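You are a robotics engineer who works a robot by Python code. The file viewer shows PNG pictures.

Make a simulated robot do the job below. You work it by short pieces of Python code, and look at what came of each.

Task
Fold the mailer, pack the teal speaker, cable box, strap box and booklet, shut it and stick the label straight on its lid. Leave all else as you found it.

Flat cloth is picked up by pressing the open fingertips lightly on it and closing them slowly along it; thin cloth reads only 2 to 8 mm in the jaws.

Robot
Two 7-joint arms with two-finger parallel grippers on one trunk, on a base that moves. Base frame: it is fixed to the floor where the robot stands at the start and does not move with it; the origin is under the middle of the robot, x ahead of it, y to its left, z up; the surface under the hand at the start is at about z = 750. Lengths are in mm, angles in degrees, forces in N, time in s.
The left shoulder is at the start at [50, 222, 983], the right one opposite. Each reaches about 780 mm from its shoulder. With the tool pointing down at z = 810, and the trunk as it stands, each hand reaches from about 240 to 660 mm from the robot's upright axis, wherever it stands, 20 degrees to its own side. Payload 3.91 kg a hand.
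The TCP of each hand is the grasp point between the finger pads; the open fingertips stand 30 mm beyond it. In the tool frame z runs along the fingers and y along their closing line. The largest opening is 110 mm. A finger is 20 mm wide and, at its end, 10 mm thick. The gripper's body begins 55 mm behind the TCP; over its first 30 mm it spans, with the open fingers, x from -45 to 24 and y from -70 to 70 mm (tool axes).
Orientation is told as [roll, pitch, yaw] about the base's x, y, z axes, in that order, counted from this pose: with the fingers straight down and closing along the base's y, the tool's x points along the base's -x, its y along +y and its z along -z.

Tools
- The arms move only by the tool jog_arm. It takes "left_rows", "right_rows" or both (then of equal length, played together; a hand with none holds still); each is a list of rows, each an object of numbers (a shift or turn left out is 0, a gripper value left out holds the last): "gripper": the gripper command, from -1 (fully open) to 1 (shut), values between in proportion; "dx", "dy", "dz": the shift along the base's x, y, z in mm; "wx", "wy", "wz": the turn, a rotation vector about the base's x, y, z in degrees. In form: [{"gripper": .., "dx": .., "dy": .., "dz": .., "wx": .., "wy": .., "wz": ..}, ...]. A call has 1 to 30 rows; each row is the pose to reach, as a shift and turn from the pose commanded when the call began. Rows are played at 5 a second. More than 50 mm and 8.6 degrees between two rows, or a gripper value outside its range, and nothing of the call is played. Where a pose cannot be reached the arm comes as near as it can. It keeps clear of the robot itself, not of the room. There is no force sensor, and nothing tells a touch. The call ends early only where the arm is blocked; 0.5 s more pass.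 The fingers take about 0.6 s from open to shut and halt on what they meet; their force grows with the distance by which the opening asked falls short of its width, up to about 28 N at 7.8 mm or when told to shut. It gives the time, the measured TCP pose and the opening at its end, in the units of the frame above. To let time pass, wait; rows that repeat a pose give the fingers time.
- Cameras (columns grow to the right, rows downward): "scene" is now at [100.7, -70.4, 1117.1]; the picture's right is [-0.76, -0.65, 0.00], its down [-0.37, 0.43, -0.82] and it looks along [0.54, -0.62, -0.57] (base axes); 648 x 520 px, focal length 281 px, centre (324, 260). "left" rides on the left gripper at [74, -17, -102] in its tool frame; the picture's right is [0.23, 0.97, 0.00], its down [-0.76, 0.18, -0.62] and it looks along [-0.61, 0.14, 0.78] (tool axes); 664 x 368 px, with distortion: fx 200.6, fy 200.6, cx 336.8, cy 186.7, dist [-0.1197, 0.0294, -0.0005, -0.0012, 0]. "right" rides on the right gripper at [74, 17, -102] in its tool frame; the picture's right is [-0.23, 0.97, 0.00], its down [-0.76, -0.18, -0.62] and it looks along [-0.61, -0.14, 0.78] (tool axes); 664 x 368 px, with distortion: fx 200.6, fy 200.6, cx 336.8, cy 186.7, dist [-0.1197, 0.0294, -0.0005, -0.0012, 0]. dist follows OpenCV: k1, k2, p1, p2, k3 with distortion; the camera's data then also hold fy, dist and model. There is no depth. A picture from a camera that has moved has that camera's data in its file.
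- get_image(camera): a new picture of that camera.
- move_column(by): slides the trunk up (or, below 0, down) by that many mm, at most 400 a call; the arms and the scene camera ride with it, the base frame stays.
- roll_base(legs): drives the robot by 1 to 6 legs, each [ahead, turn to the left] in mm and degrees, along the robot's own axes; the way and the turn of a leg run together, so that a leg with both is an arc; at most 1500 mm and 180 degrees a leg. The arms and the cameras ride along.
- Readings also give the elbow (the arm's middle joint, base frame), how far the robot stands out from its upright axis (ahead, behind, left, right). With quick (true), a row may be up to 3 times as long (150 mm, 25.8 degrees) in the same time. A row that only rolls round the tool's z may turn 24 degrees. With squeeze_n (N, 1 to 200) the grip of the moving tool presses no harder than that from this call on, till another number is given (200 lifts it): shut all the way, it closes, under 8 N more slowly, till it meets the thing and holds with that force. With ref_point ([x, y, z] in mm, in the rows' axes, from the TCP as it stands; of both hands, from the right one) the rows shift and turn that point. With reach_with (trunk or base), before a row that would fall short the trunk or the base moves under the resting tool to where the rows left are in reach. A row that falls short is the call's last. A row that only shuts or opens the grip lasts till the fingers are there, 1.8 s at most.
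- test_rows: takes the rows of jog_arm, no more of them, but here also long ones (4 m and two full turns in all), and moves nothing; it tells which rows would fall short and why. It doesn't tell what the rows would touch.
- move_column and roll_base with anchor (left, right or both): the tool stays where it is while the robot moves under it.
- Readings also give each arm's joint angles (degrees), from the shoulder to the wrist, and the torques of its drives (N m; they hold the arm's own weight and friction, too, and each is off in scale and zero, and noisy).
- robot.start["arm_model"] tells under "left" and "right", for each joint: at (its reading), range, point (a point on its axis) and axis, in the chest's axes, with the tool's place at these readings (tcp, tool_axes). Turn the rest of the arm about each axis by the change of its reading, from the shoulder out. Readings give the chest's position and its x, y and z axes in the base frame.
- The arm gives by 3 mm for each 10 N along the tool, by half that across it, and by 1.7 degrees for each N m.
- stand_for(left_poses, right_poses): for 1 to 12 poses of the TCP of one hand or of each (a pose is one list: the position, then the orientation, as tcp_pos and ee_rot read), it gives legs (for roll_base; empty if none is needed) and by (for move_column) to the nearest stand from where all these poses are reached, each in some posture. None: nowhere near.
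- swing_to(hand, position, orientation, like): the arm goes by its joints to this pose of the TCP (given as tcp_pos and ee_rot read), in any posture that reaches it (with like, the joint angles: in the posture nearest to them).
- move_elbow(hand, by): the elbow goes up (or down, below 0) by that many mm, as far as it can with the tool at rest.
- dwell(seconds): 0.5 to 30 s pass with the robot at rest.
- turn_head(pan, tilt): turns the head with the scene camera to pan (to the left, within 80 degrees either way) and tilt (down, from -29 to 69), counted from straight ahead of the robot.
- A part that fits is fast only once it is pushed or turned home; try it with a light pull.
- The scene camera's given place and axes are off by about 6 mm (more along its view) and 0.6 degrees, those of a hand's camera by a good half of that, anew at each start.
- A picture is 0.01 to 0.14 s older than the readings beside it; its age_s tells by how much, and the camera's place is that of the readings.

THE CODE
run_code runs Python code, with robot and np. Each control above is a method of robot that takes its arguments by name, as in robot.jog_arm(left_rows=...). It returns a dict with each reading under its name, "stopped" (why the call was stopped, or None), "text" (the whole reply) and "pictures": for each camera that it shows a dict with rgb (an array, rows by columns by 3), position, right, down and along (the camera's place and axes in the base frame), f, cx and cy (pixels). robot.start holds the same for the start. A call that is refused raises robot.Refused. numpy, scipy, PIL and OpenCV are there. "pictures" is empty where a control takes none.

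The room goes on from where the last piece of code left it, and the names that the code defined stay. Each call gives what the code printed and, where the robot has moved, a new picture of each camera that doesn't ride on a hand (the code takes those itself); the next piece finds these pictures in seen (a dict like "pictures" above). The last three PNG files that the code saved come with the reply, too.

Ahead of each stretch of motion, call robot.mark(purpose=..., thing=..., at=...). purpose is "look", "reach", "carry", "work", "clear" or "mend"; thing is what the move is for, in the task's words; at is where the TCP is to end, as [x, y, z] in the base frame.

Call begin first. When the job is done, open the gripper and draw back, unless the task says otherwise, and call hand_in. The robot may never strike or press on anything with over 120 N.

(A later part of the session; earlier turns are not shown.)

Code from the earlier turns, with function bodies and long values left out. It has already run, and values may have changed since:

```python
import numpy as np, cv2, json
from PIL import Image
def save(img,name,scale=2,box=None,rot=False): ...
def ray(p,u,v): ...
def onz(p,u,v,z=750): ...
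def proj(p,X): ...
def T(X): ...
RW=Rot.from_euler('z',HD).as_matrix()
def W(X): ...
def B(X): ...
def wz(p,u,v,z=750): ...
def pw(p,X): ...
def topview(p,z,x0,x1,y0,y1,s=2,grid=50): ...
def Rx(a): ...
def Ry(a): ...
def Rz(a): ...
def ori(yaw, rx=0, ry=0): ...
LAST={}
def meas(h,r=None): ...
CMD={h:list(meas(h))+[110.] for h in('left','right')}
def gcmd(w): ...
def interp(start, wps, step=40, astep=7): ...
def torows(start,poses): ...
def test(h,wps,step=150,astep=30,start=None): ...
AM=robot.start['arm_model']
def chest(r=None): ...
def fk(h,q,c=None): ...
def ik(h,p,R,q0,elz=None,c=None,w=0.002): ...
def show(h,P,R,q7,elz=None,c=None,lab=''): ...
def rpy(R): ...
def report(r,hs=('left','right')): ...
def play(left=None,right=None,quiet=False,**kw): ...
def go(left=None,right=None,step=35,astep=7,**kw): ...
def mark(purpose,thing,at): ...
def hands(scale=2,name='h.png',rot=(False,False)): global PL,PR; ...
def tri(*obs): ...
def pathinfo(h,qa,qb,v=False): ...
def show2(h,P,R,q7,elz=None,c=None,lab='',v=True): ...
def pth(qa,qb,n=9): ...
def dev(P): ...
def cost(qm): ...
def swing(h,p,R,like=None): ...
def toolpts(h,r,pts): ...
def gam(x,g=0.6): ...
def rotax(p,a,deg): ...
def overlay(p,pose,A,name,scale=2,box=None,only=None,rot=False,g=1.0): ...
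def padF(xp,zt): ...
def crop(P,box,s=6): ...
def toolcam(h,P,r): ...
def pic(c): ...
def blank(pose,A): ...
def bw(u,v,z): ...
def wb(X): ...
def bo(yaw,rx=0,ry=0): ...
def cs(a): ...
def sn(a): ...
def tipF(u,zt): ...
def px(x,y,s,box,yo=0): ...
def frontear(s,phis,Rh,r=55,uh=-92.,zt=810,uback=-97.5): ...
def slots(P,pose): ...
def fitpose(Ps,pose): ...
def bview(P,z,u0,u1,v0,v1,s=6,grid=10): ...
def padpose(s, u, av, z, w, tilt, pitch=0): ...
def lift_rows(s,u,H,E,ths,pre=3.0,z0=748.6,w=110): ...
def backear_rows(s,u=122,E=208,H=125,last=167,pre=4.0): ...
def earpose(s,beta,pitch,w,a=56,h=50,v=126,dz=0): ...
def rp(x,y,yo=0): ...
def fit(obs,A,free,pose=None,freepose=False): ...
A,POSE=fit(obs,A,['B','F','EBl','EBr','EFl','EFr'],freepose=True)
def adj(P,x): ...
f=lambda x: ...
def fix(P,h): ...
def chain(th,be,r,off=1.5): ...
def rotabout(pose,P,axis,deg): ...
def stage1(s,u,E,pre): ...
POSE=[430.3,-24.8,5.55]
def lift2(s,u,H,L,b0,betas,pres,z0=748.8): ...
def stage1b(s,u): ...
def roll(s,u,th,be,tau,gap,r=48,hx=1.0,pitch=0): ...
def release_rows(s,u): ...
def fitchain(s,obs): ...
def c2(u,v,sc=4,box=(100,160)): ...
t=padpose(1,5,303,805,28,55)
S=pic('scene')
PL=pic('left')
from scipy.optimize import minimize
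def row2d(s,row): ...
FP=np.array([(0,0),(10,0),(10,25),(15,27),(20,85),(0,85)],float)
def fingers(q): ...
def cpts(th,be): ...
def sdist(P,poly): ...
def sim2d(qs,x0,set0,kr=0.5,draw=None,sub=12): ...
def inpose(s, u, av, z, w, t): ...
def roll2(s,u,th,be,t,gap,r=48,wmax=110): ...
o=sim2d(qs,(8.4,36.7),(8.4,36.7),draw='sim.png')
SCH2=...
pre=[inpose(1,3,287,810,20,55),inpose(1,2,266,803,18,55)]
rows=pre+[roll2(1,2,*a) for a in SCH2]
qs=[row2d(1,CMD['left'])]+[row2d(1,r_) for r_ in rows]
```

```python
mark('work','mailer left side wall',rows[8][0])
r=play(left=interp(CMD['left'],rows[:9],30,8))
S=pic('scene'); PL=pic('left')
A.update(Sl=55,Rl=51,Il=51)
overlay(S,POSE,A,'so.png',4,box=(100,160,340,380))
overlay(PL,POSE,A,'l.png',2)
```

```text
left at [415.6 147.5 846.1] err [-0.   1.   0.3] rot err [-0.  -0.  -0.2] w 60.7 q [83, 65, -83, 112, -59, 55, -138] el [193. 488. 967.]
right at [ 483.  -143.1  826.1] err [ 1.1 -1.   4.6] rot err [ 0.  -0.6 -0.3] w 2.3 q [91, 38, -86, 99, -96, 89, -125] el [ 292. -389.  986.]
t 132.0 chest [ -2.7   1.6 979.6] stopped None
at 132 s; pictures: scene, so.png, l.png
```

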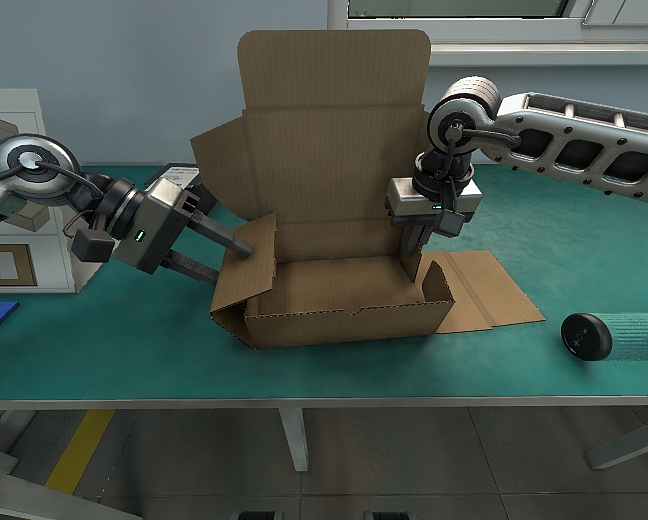

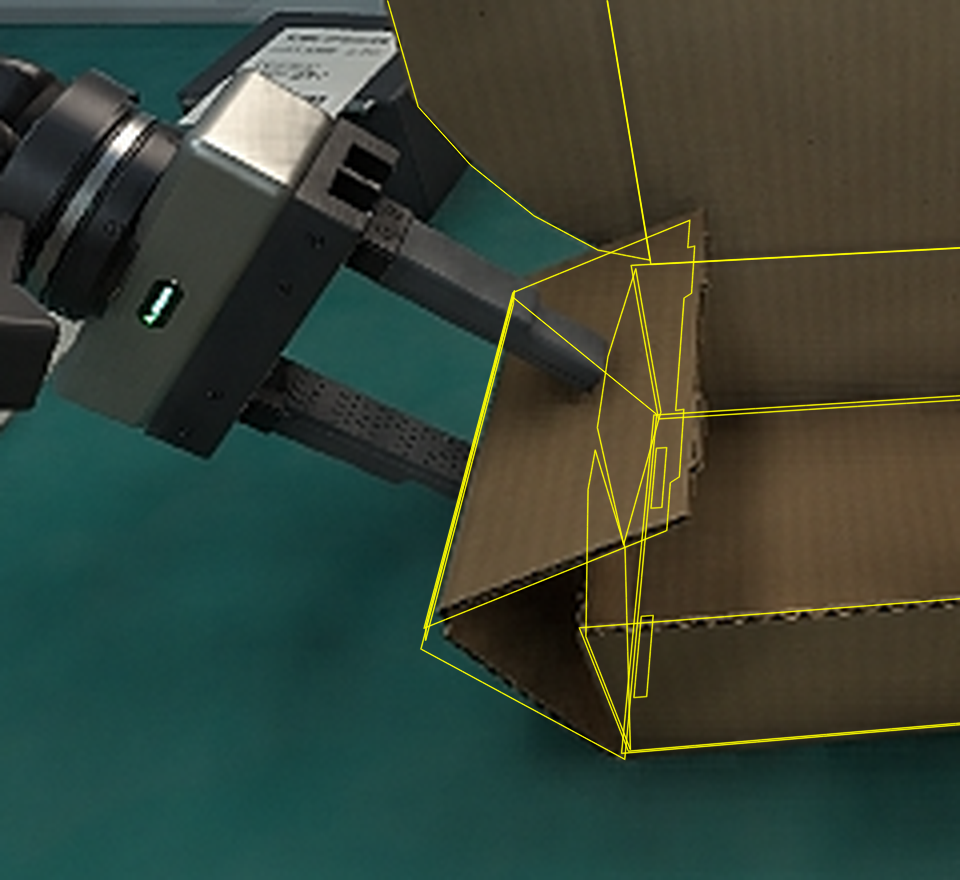

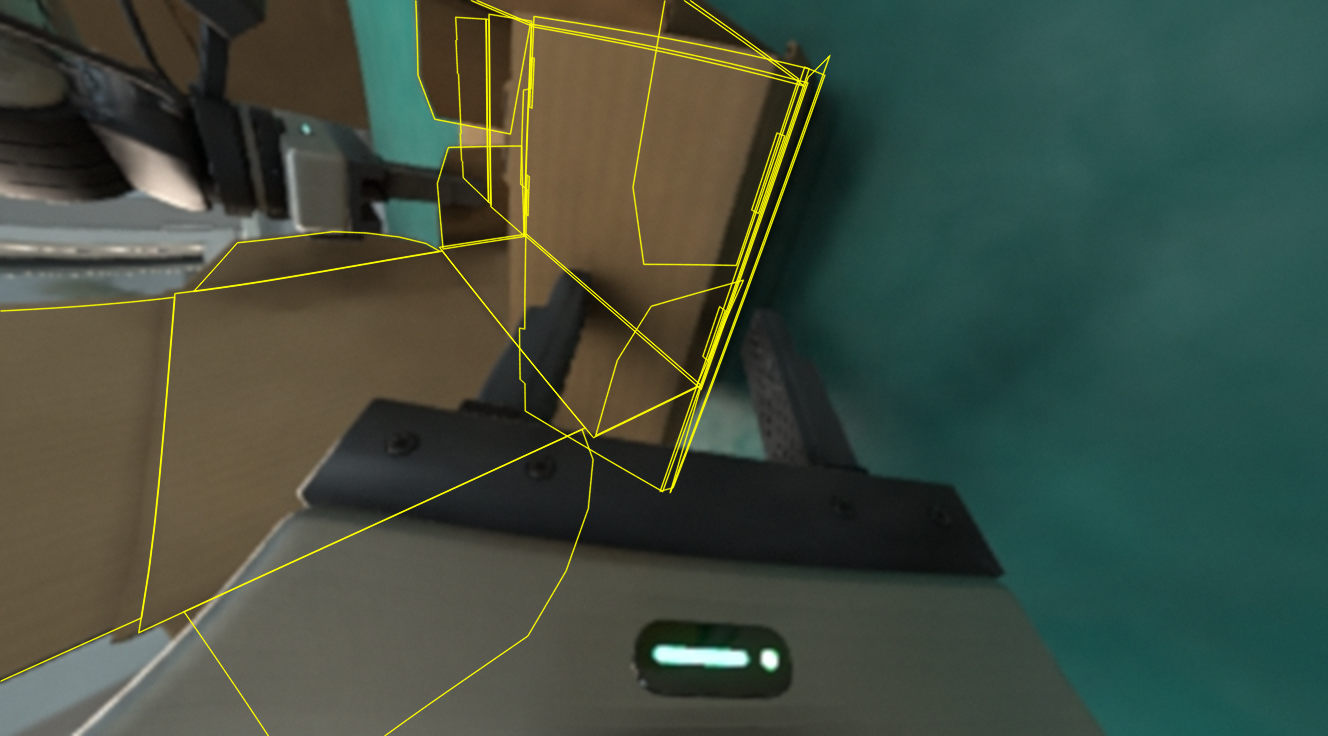

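```python
mark('work','mailer left side wall',rows[-1][0])
r=play(left=interp(CMD['left'],rows[9:],20,8))
S=pic('scene'); PL=pic('left'); PR=pic('right')
A.update(Sl=89,Rl=80,Il=80,EFl=90,EBl=90)
overlay(S,POSE,A,'so.png',5,box=(190,180,400,370))
save(S['rgb'],'s.png',5,box=(190,180,400,370))
save(np.vstack([PL['rgb'][::-1,::-1],PR['rgb'][::-1,::-1]]),'h.png',2)
```

```text
left at [419.   94.6 827.1] err [-1.8  1.3  5. ] rot err [ 0.3 -0.4 -0.1] w 27.1 q [101, 33, -97, 104, -81, 83, -104] el [ 303.  372. 1029.]
right at [ 483.  -143.3  826. ] err [ 1.1 -1.2  4.5] rot err [ 0.1 -0.7 -0.3] w 2.3 q [91, 38, -86, 99, -96, 89, -125] el [ 296. -389.  990.]
t 133.9 chest [-3.000e+00  9.000e-01  9.811e+02] stopped None
at 134 s; pictures: scene, so.png, s.png, h.png
```

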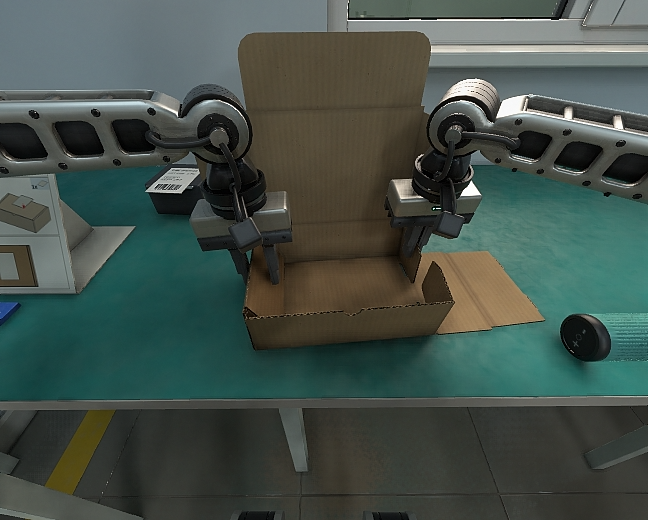

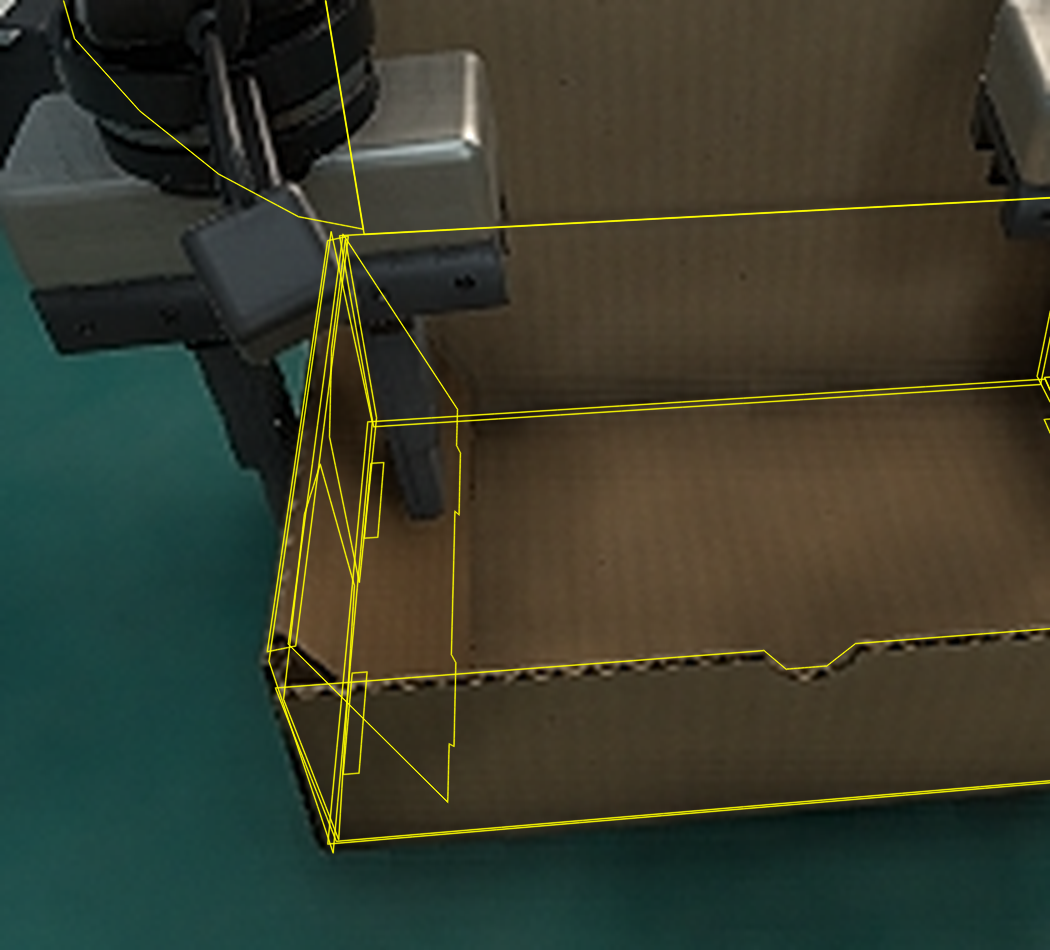

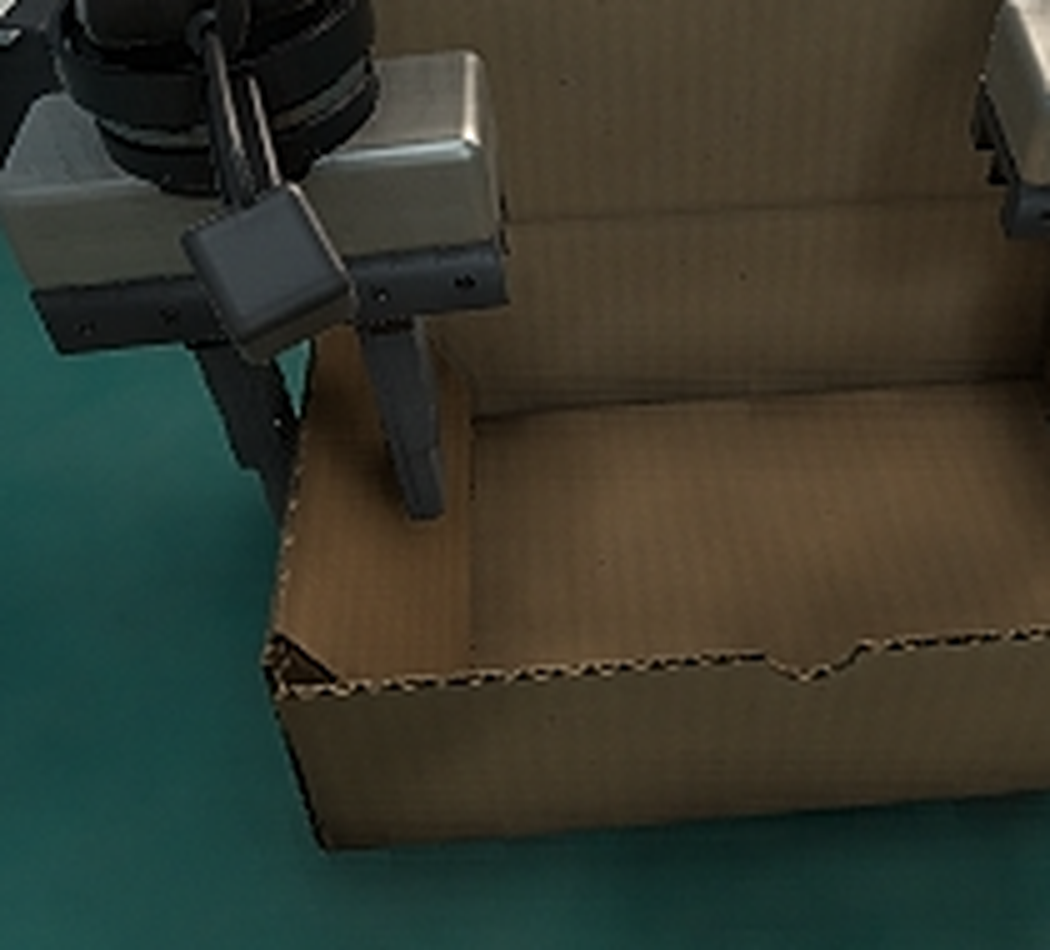

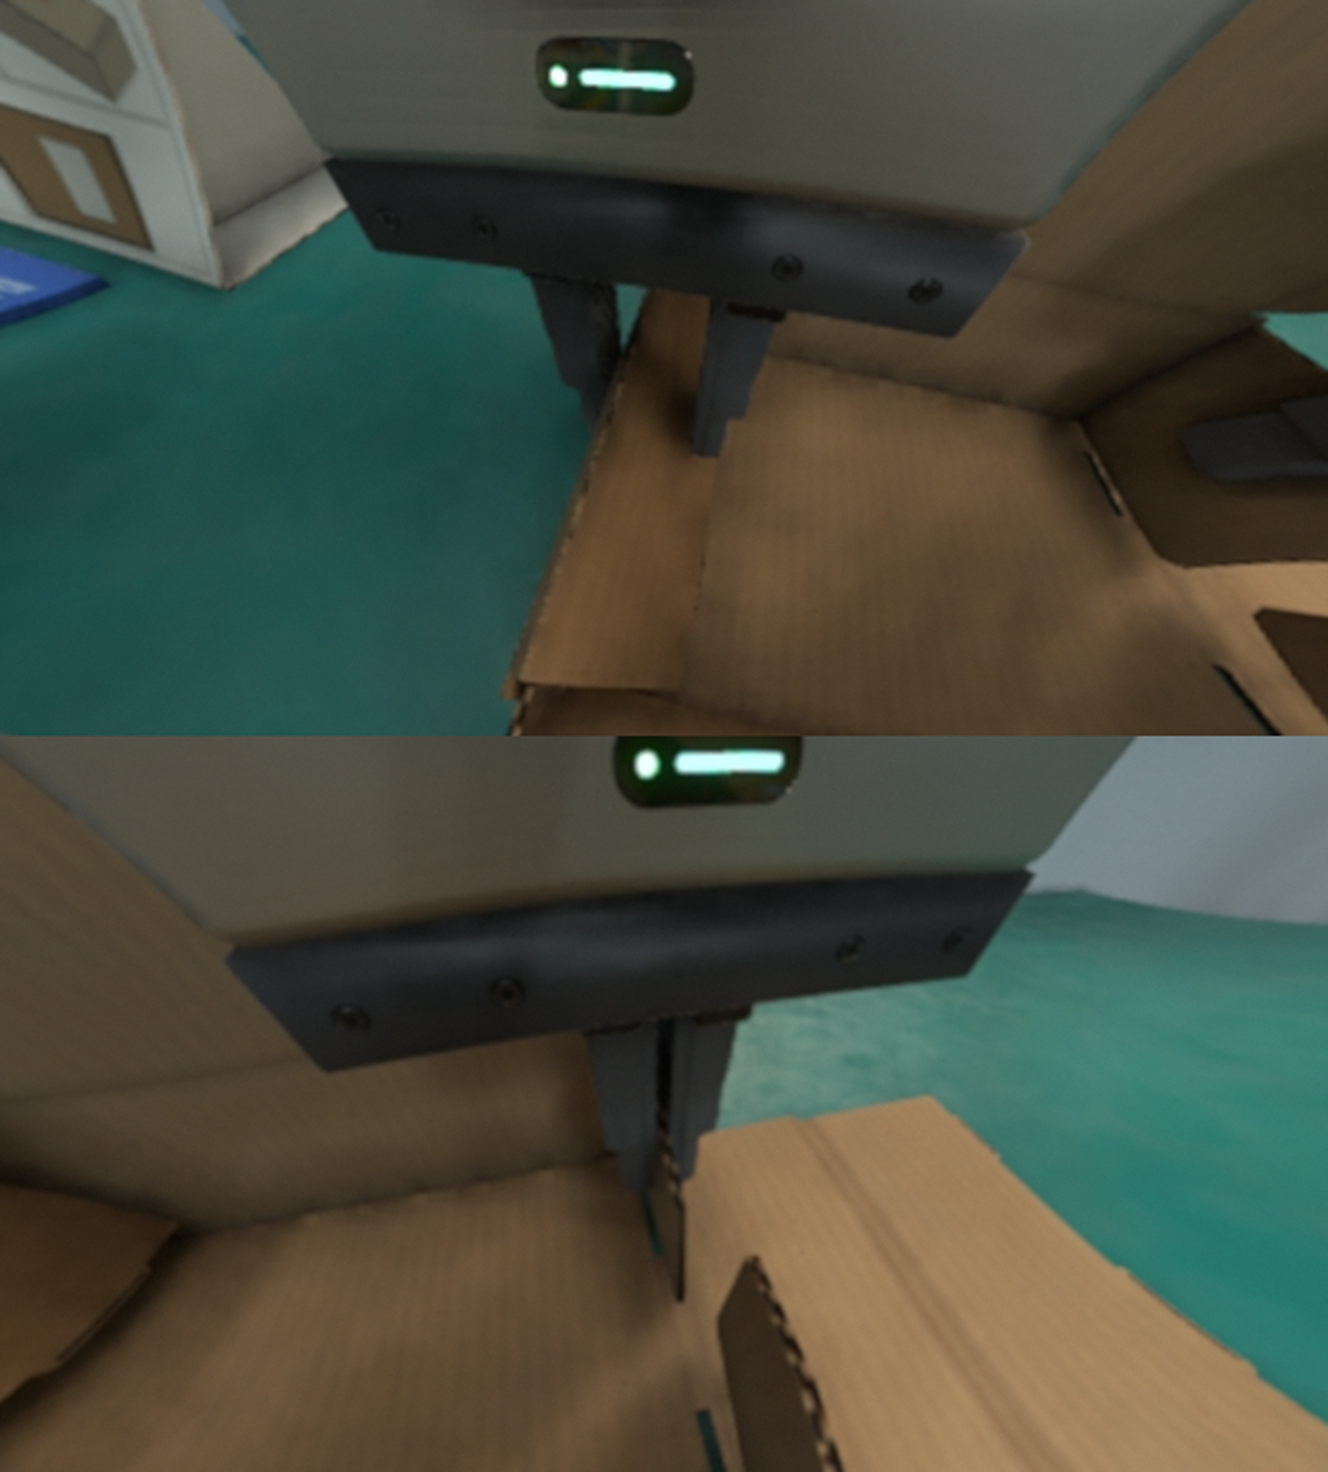

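```python
g=robot.get_image(camera='left'); print([k for k in g]); 
if 'left_tcp_pos' in g: print(W(g['left_tcp_pos']), CMD['left'][0], g['left_gripper_width'], g['left_joint torques'], LAST['r']['left_joint torques'])
PL=pic('left'); PR=pic('right')
overlay(PL,POSE,A,'l.png',5,box=(230,0,480,250),rot=True,g=0.8)
overlay(PR,POSE,A,'r.png',5,box=(480,0,664,200),rot=True,g=0.7)
save(gam(PL['rgb'],0.8),'l2.png',5,box=(230,0,480,250),rot=True)
```

```text
['stopped', 'text', 'taken', 'pictures']
at 134 s; pictures: l.png, r.png, l2.png
```

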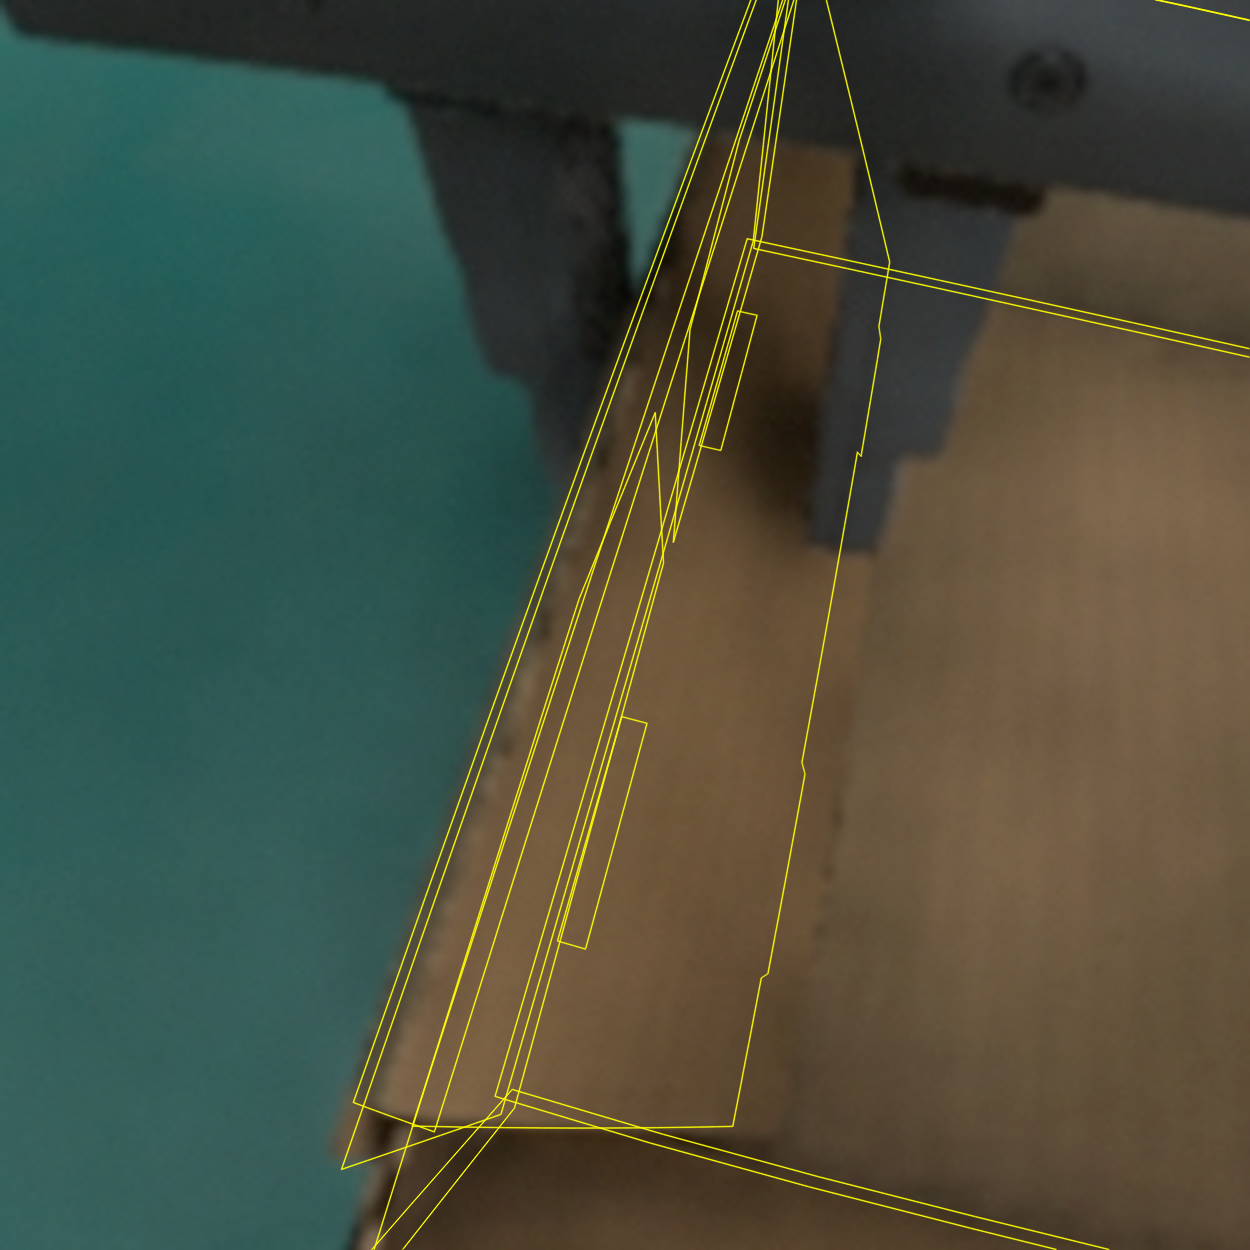

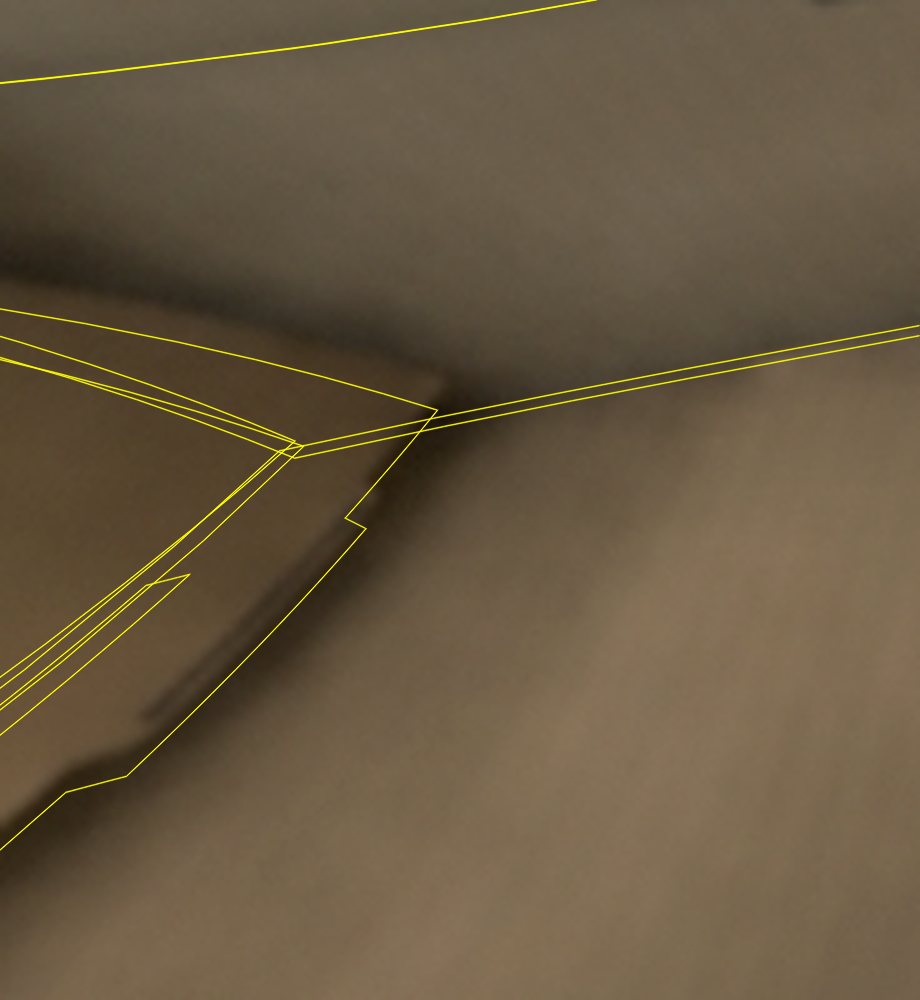

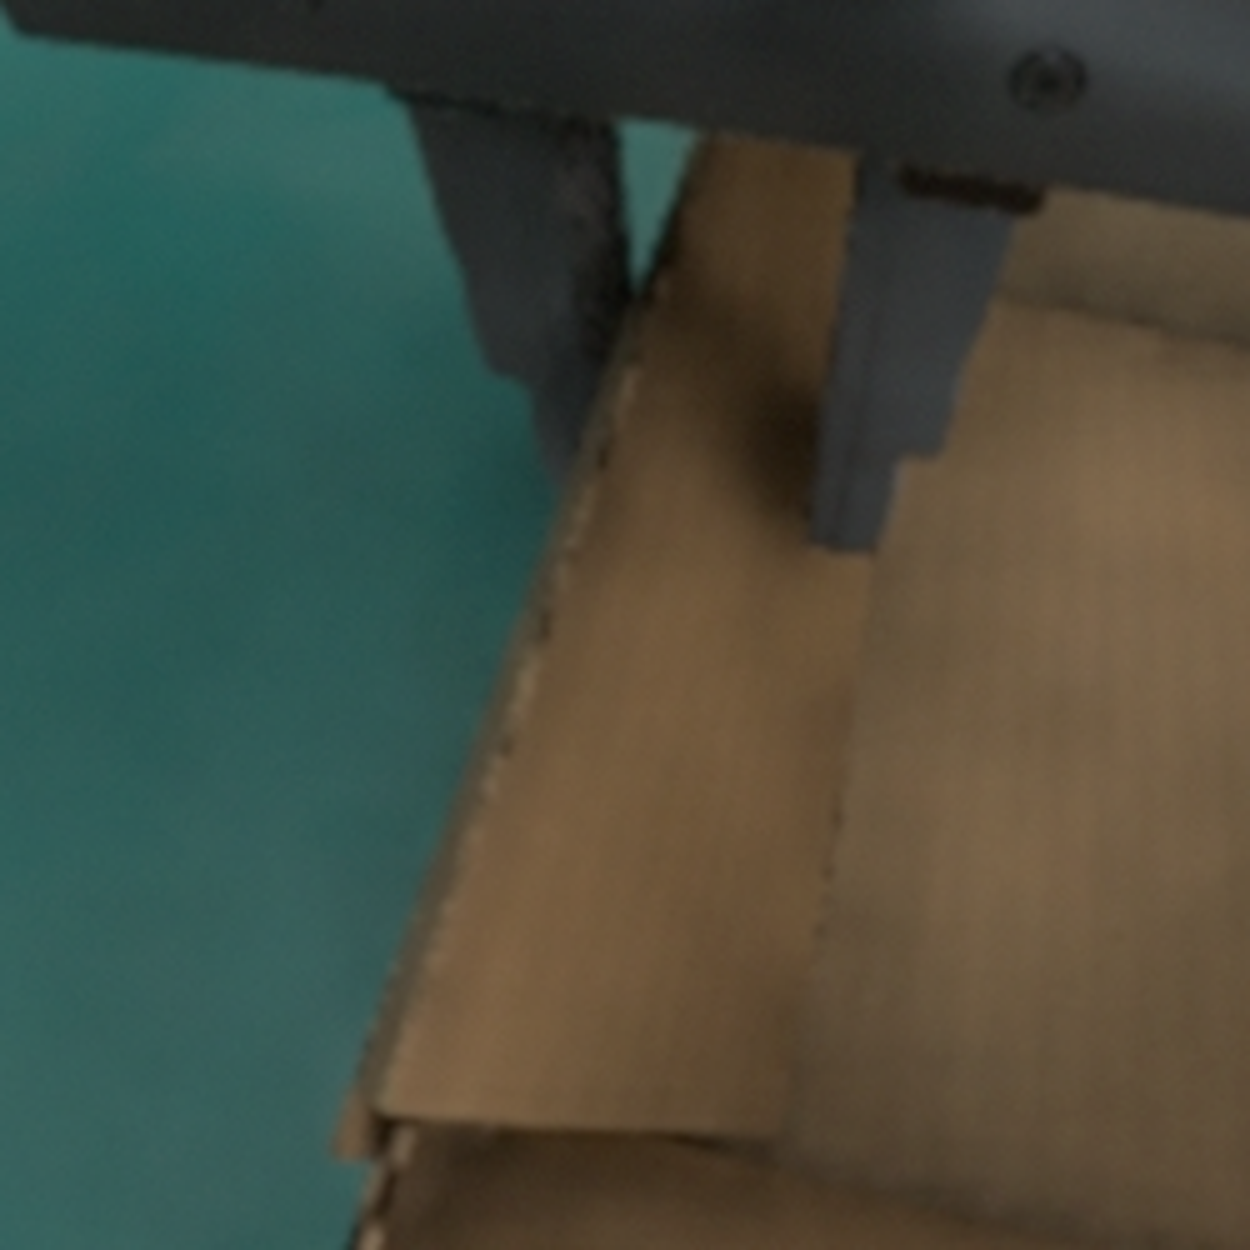

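```python
def tcp_from_cam(h):
    g=robot.get_image(camera=h)['pictures'][h]; sg=1 if h=='left' else -1
    Cb=np.array([g['right'],g['down'],g['along']],float).T
    Ct=np.array([[sg*0.23,0.97,0],[-0.76,sg*0.18,-0.62],[-0.61,sg*0.14,0.78]]).T
    p0,R0_=meas(h); return W(np.array(g['position'])-RW@R0_@np.array([74,-17*sg,-102.]))
print(tcp_from_cam('left'),meas('left')[0],CMD['left'][0]); print(tcp_from_cam('right'),meas('right')[0])
print(LAST['r']['left_joint torques'])
print(AM['left']['range'])
```

```text
[420.98470802  90.22638861 824.43467818] [419.03635247  94.57687513 827.1       ] [420.8316538   93.32061751 822.13349707]
[ 482.74111718 -144.59632817  823.42646024] [ 483.00845225 -143.31854401  826.        ]
[8.05, -2.02, 3.25, -0.73, -0.12, -0.79, -0.11]
[[-66.0, 170.0], [-23.0, 147.0], [-147.0, 147.0], [2.0, 144.0], [-164.0, 164.0], [-115.0, 115.0], [-172.0, 172.0]]
at 134 s; pictures: none, as the robot has not moved
```

```python
r=robot.dwell(seconds=0.5); LAST['r']=r; report(r); print(r['left_joint torques'])
S=pic('scene')
def c2(u,v,sc,box): return (u/sc+box[0]-0.5, v/sc+box[1]-0.5)
def c2r(u,v,sc,box): return (box[2]-u/sc-0.5, box[3]-v/sc-0.5)
save(gam(S['rgb'],0.7),'s.png',14,box=(232,290,292,355))
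overlay(S,POSE,dict(A,Rl=45,Il=112),'so.png',14,box=(232,290,292,355),g=0.7)
overlay(PL,POSE,dict(A,Rl=45,Il=112),'l.png',5,box=(230,0,480,250),rot=True,g=0.8)
```

```text
left at [420.1  93.9 825.9] err [-0.7  0.5  3.8] rot err [ 0.7 -0.1  0.2] w 27.2 q [101, 33, -97, 104, -81, 83, -104] el [ 303.  370. 1031.]
right at [ 483.  -143.3  826. ] err [ 1.1 -1.2  4.5] rot err [ 0.1 -0.7 -0.4] w 2.3 q [91, 38, -86, 99, -96, 89, -125] el [ 296. -389.  990.]
t 134.8 chest [ -2.7   1.  981. ] stopped None
[9.6, -1.62, 4.62, -1.26, 0.14, -0.51, -0.08]
at 135 s; pictures: scene, s.png, so.png, l.png
```

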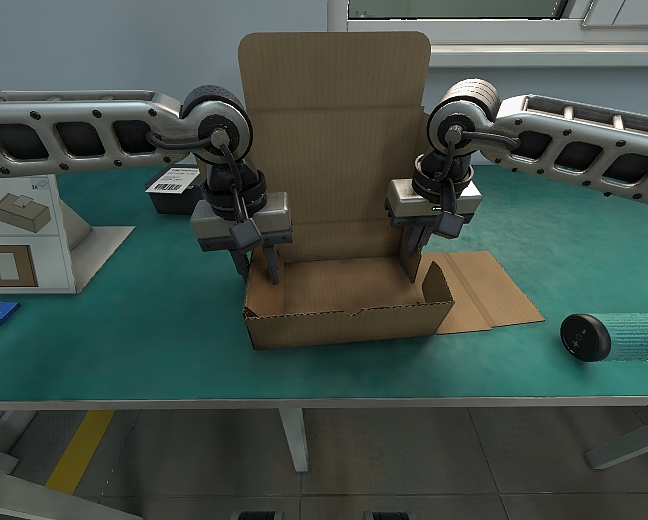

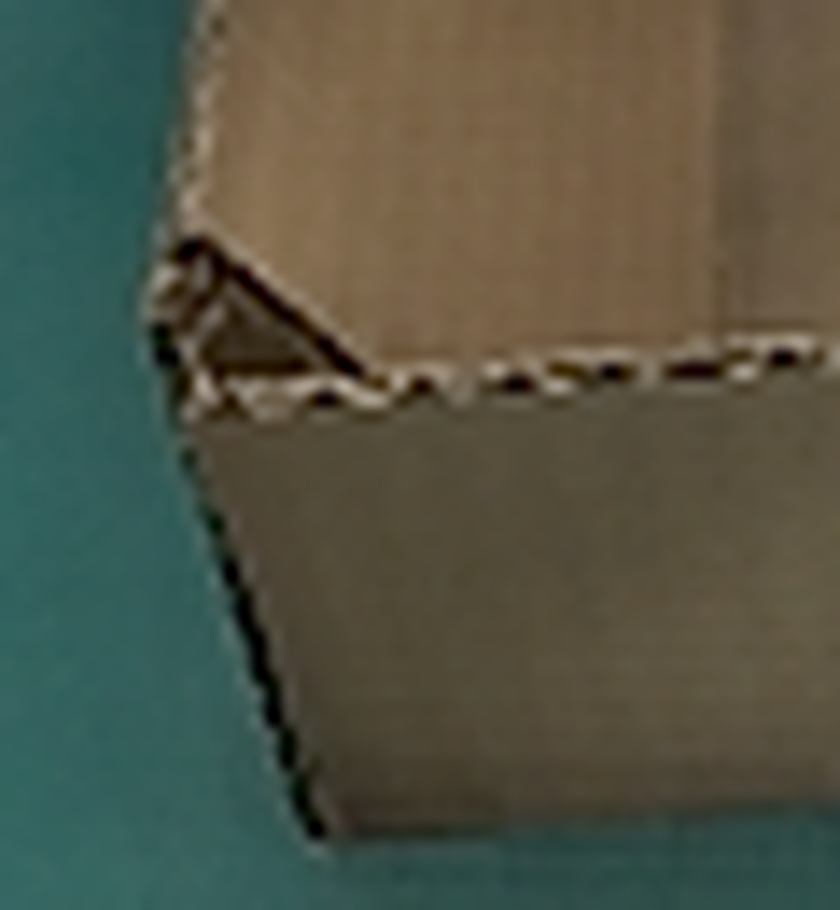

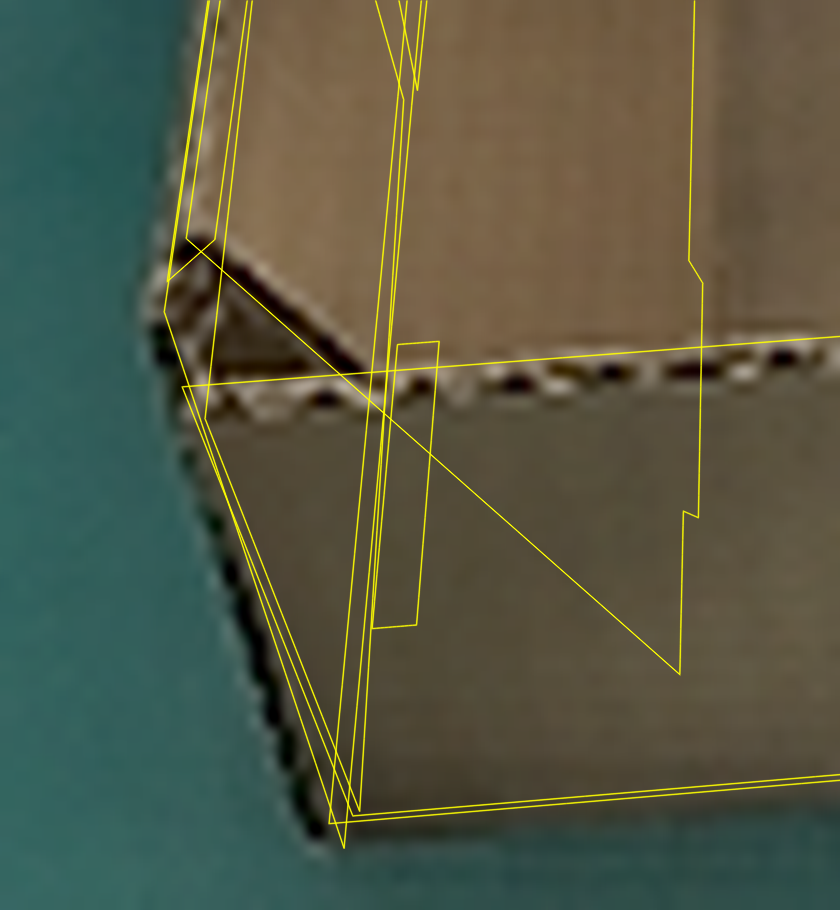

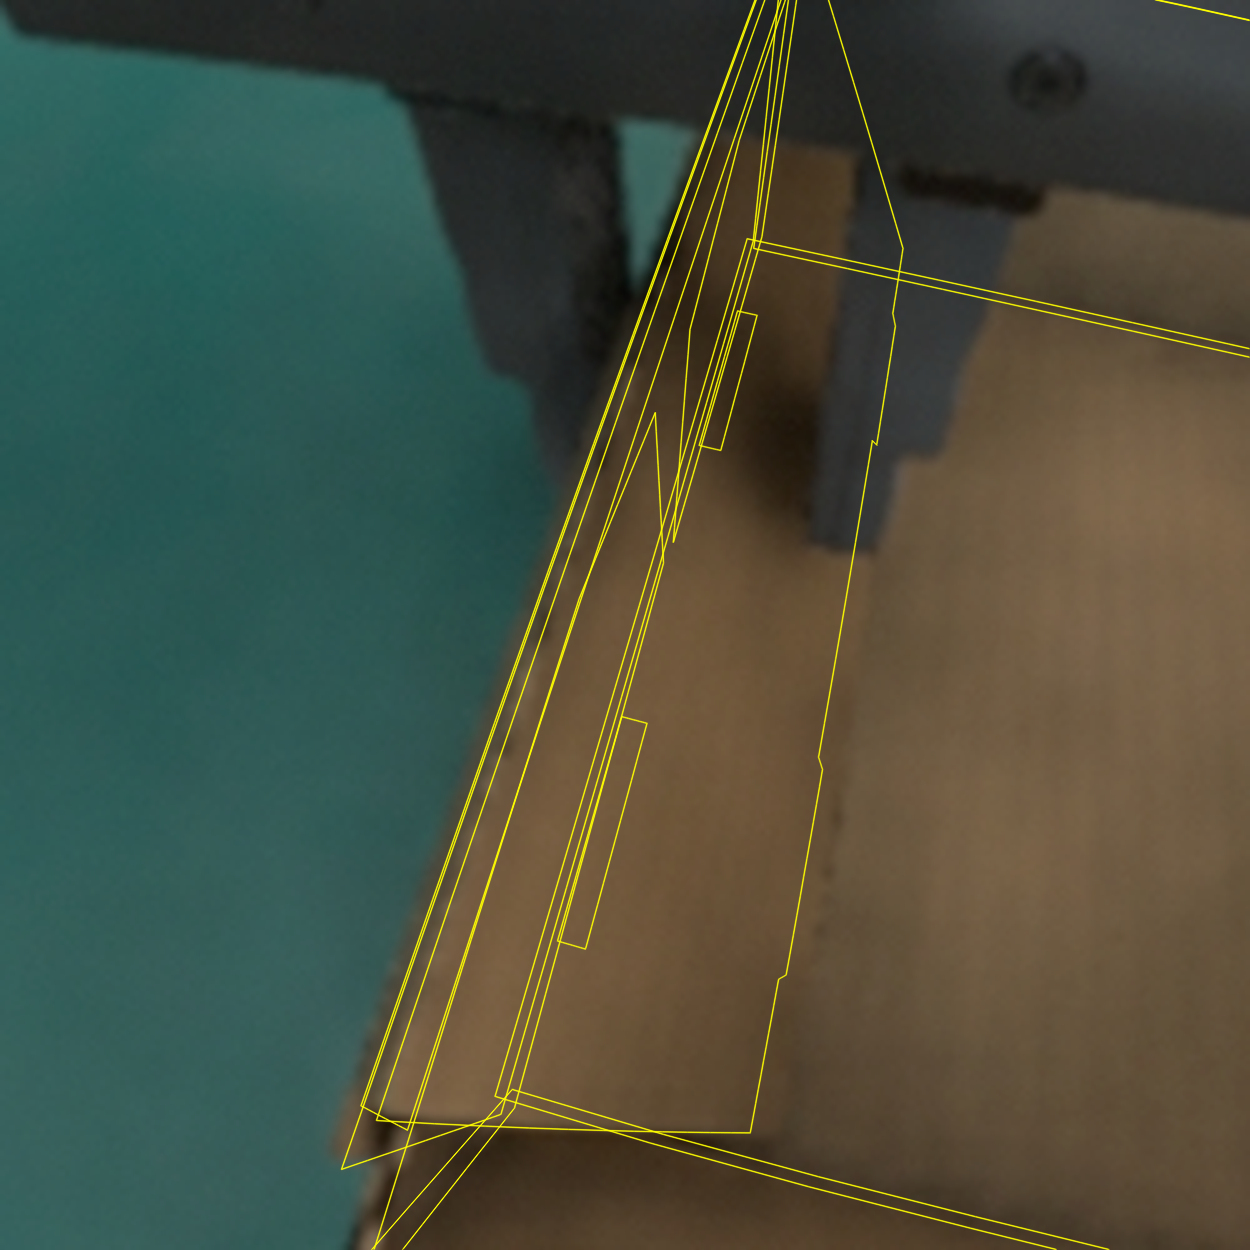

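```python
rows=[(bw(0,121.0,821.5),bo(0,-2.5,-4),19.),(bw(-2,123.3,820),bo(0,-1,-8),12.),(bw(-4,125,818),bo(0,0,-12),6.),(bw(-4,125,817),bo(0,0,-12),5.)]
mark('work','mailer left inner wall',rows[-1][0])
r=play(left=rows)
print(wb(meas('left')[0]))
S=pic('scene'); PL=pic('left'); PR=pic('right')
A.update(Sl=90,Rl=90,Il=90)
save(gam(S['rgb'],0.7),'s.png',7,box=(215,215,345,360))
save(gam(PL['rgb'],0.8),'l.png',5,box=(230,0,480,250),rot=True)
save(gam(PR['rgb'],0.7),'r.png',5,box=(480,0,664,200),rot=True)
```

```text
left at [412.4 100.1 820.5] err [-1.8  0.9  3.5] rot err [ 0.2 -0.1  0.2] w 10.1 q [103, 34, -100, 114, -93, 82, -94] el [ 302.  371. 1041.]
right at [ 483.  -143.3  826. ] err [ 1.1 -1.2  4.5] rot err [ 0.1 -0.7 -0.4] w 2.3 q [91, 38, -86, 99, -96, 89, -125] el [ 296. -389.  990.]
t 136.0 chest [-2.900e+00  9.000e-01  9.811e+02] stopped None
[ -5.74500659 126.05545361 820.5       ]
at 137 s; pictures: scene, s.png, l.png, r.png
```

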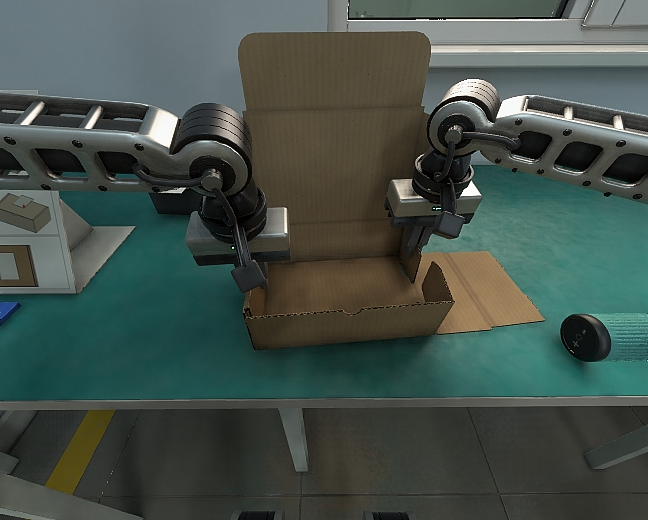

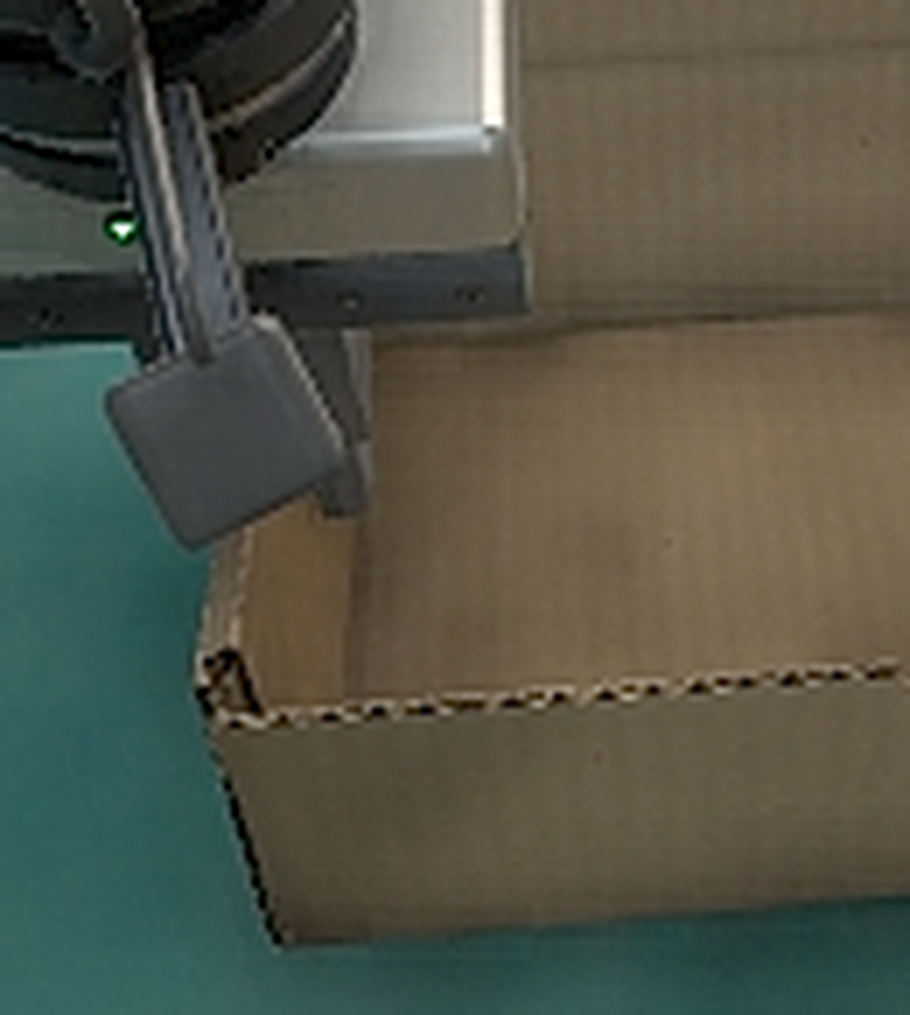

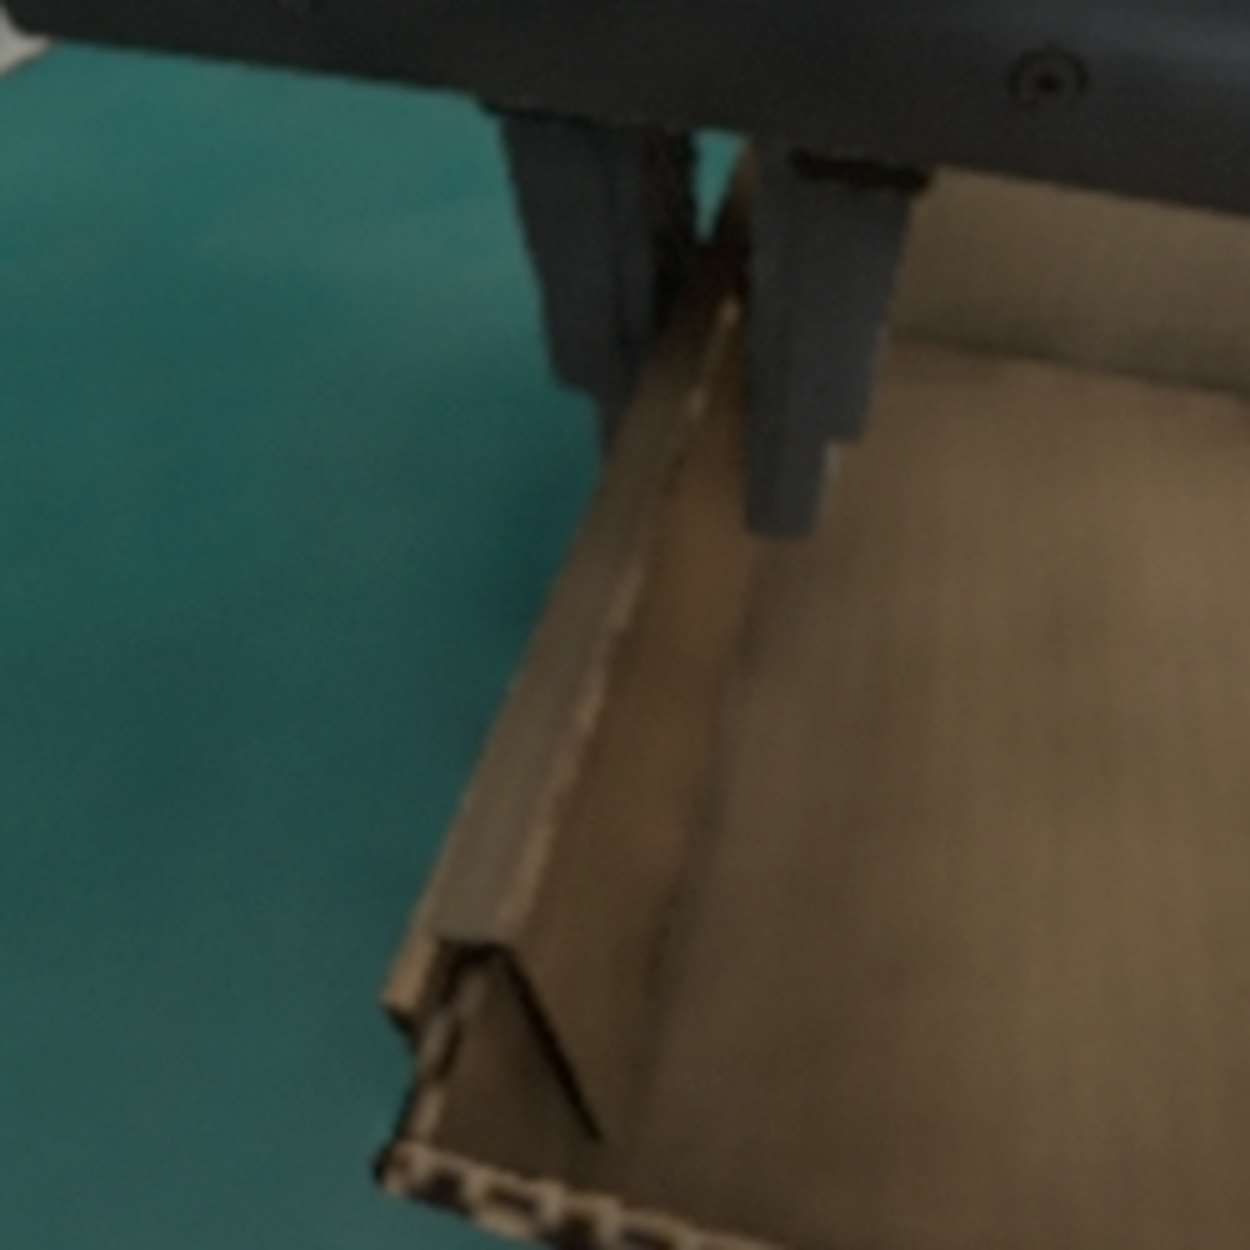

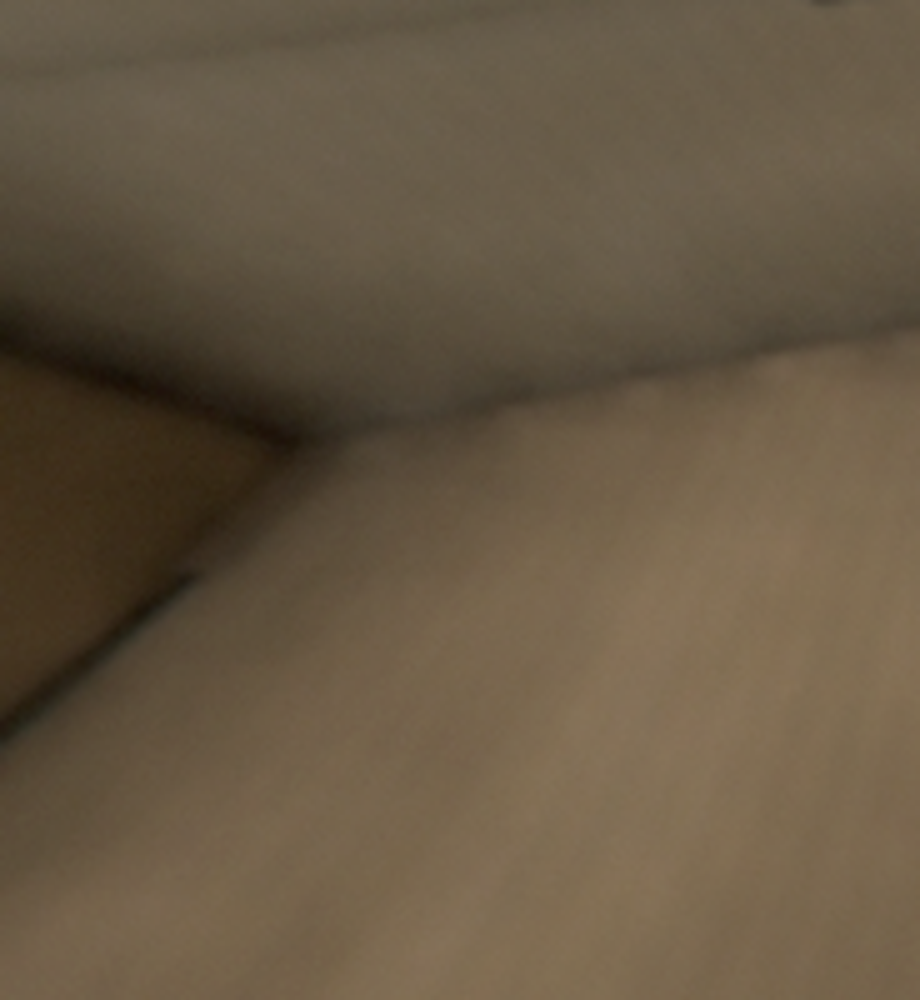

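```python
Rp=bo(0,0,-12)
rows=[(bw(-4,125.6,812),Rp,9.),(bw(-4,125.6,800),Rp,9.),(bw(-4,125.6,790),Rp,9.),(bw(-4,125.6,784),Rp,8.),(bw(-4,125.6,781),Rp,7.),(bw(-4,125.6,781),Rp,7.)]
mark('work','mailer left inner wall',rows[-1][0])
r=play(left=rows)
print(wb(meas('left')[0]))
S=pic('scene'); PL=pic('left'); PR=pic('right')
save(gam(S['rgb'],0.7),'s.png',7,box=(215,215,345,360))
save(gam(PL['rgb'],0.8),'l.png',2,rot=True)
save(gam(PR['rgb'],0.7),'r.png',5,box=(480,0,664,200),rot=True)
```

```text
left at [412.9 100.2 789.5] err [-1.2  0.4  8.5] rot err [ 0.3 -0.3  0.2] w 9.0 q [100, 33, -104, 114, -98, 79, -92] el [ 303.  370. 1026.]
right at [ 482.9 -143.3  826. ] err [ 1.  -1.1  4.5] rot err [ 0.1 -0.7 -0.4] w 2.3 q [91, 38, -86, 99, -97, 89, -125] el [ 296. -384.  989.]
t 138.4 chest [-2.80e+00  8.00e-01  9.84e+02] stopped None
[ -5.18206934 126.11114611 789.5       ]
at 138 s; pictures: scene, s.png, l.png, r.png
```

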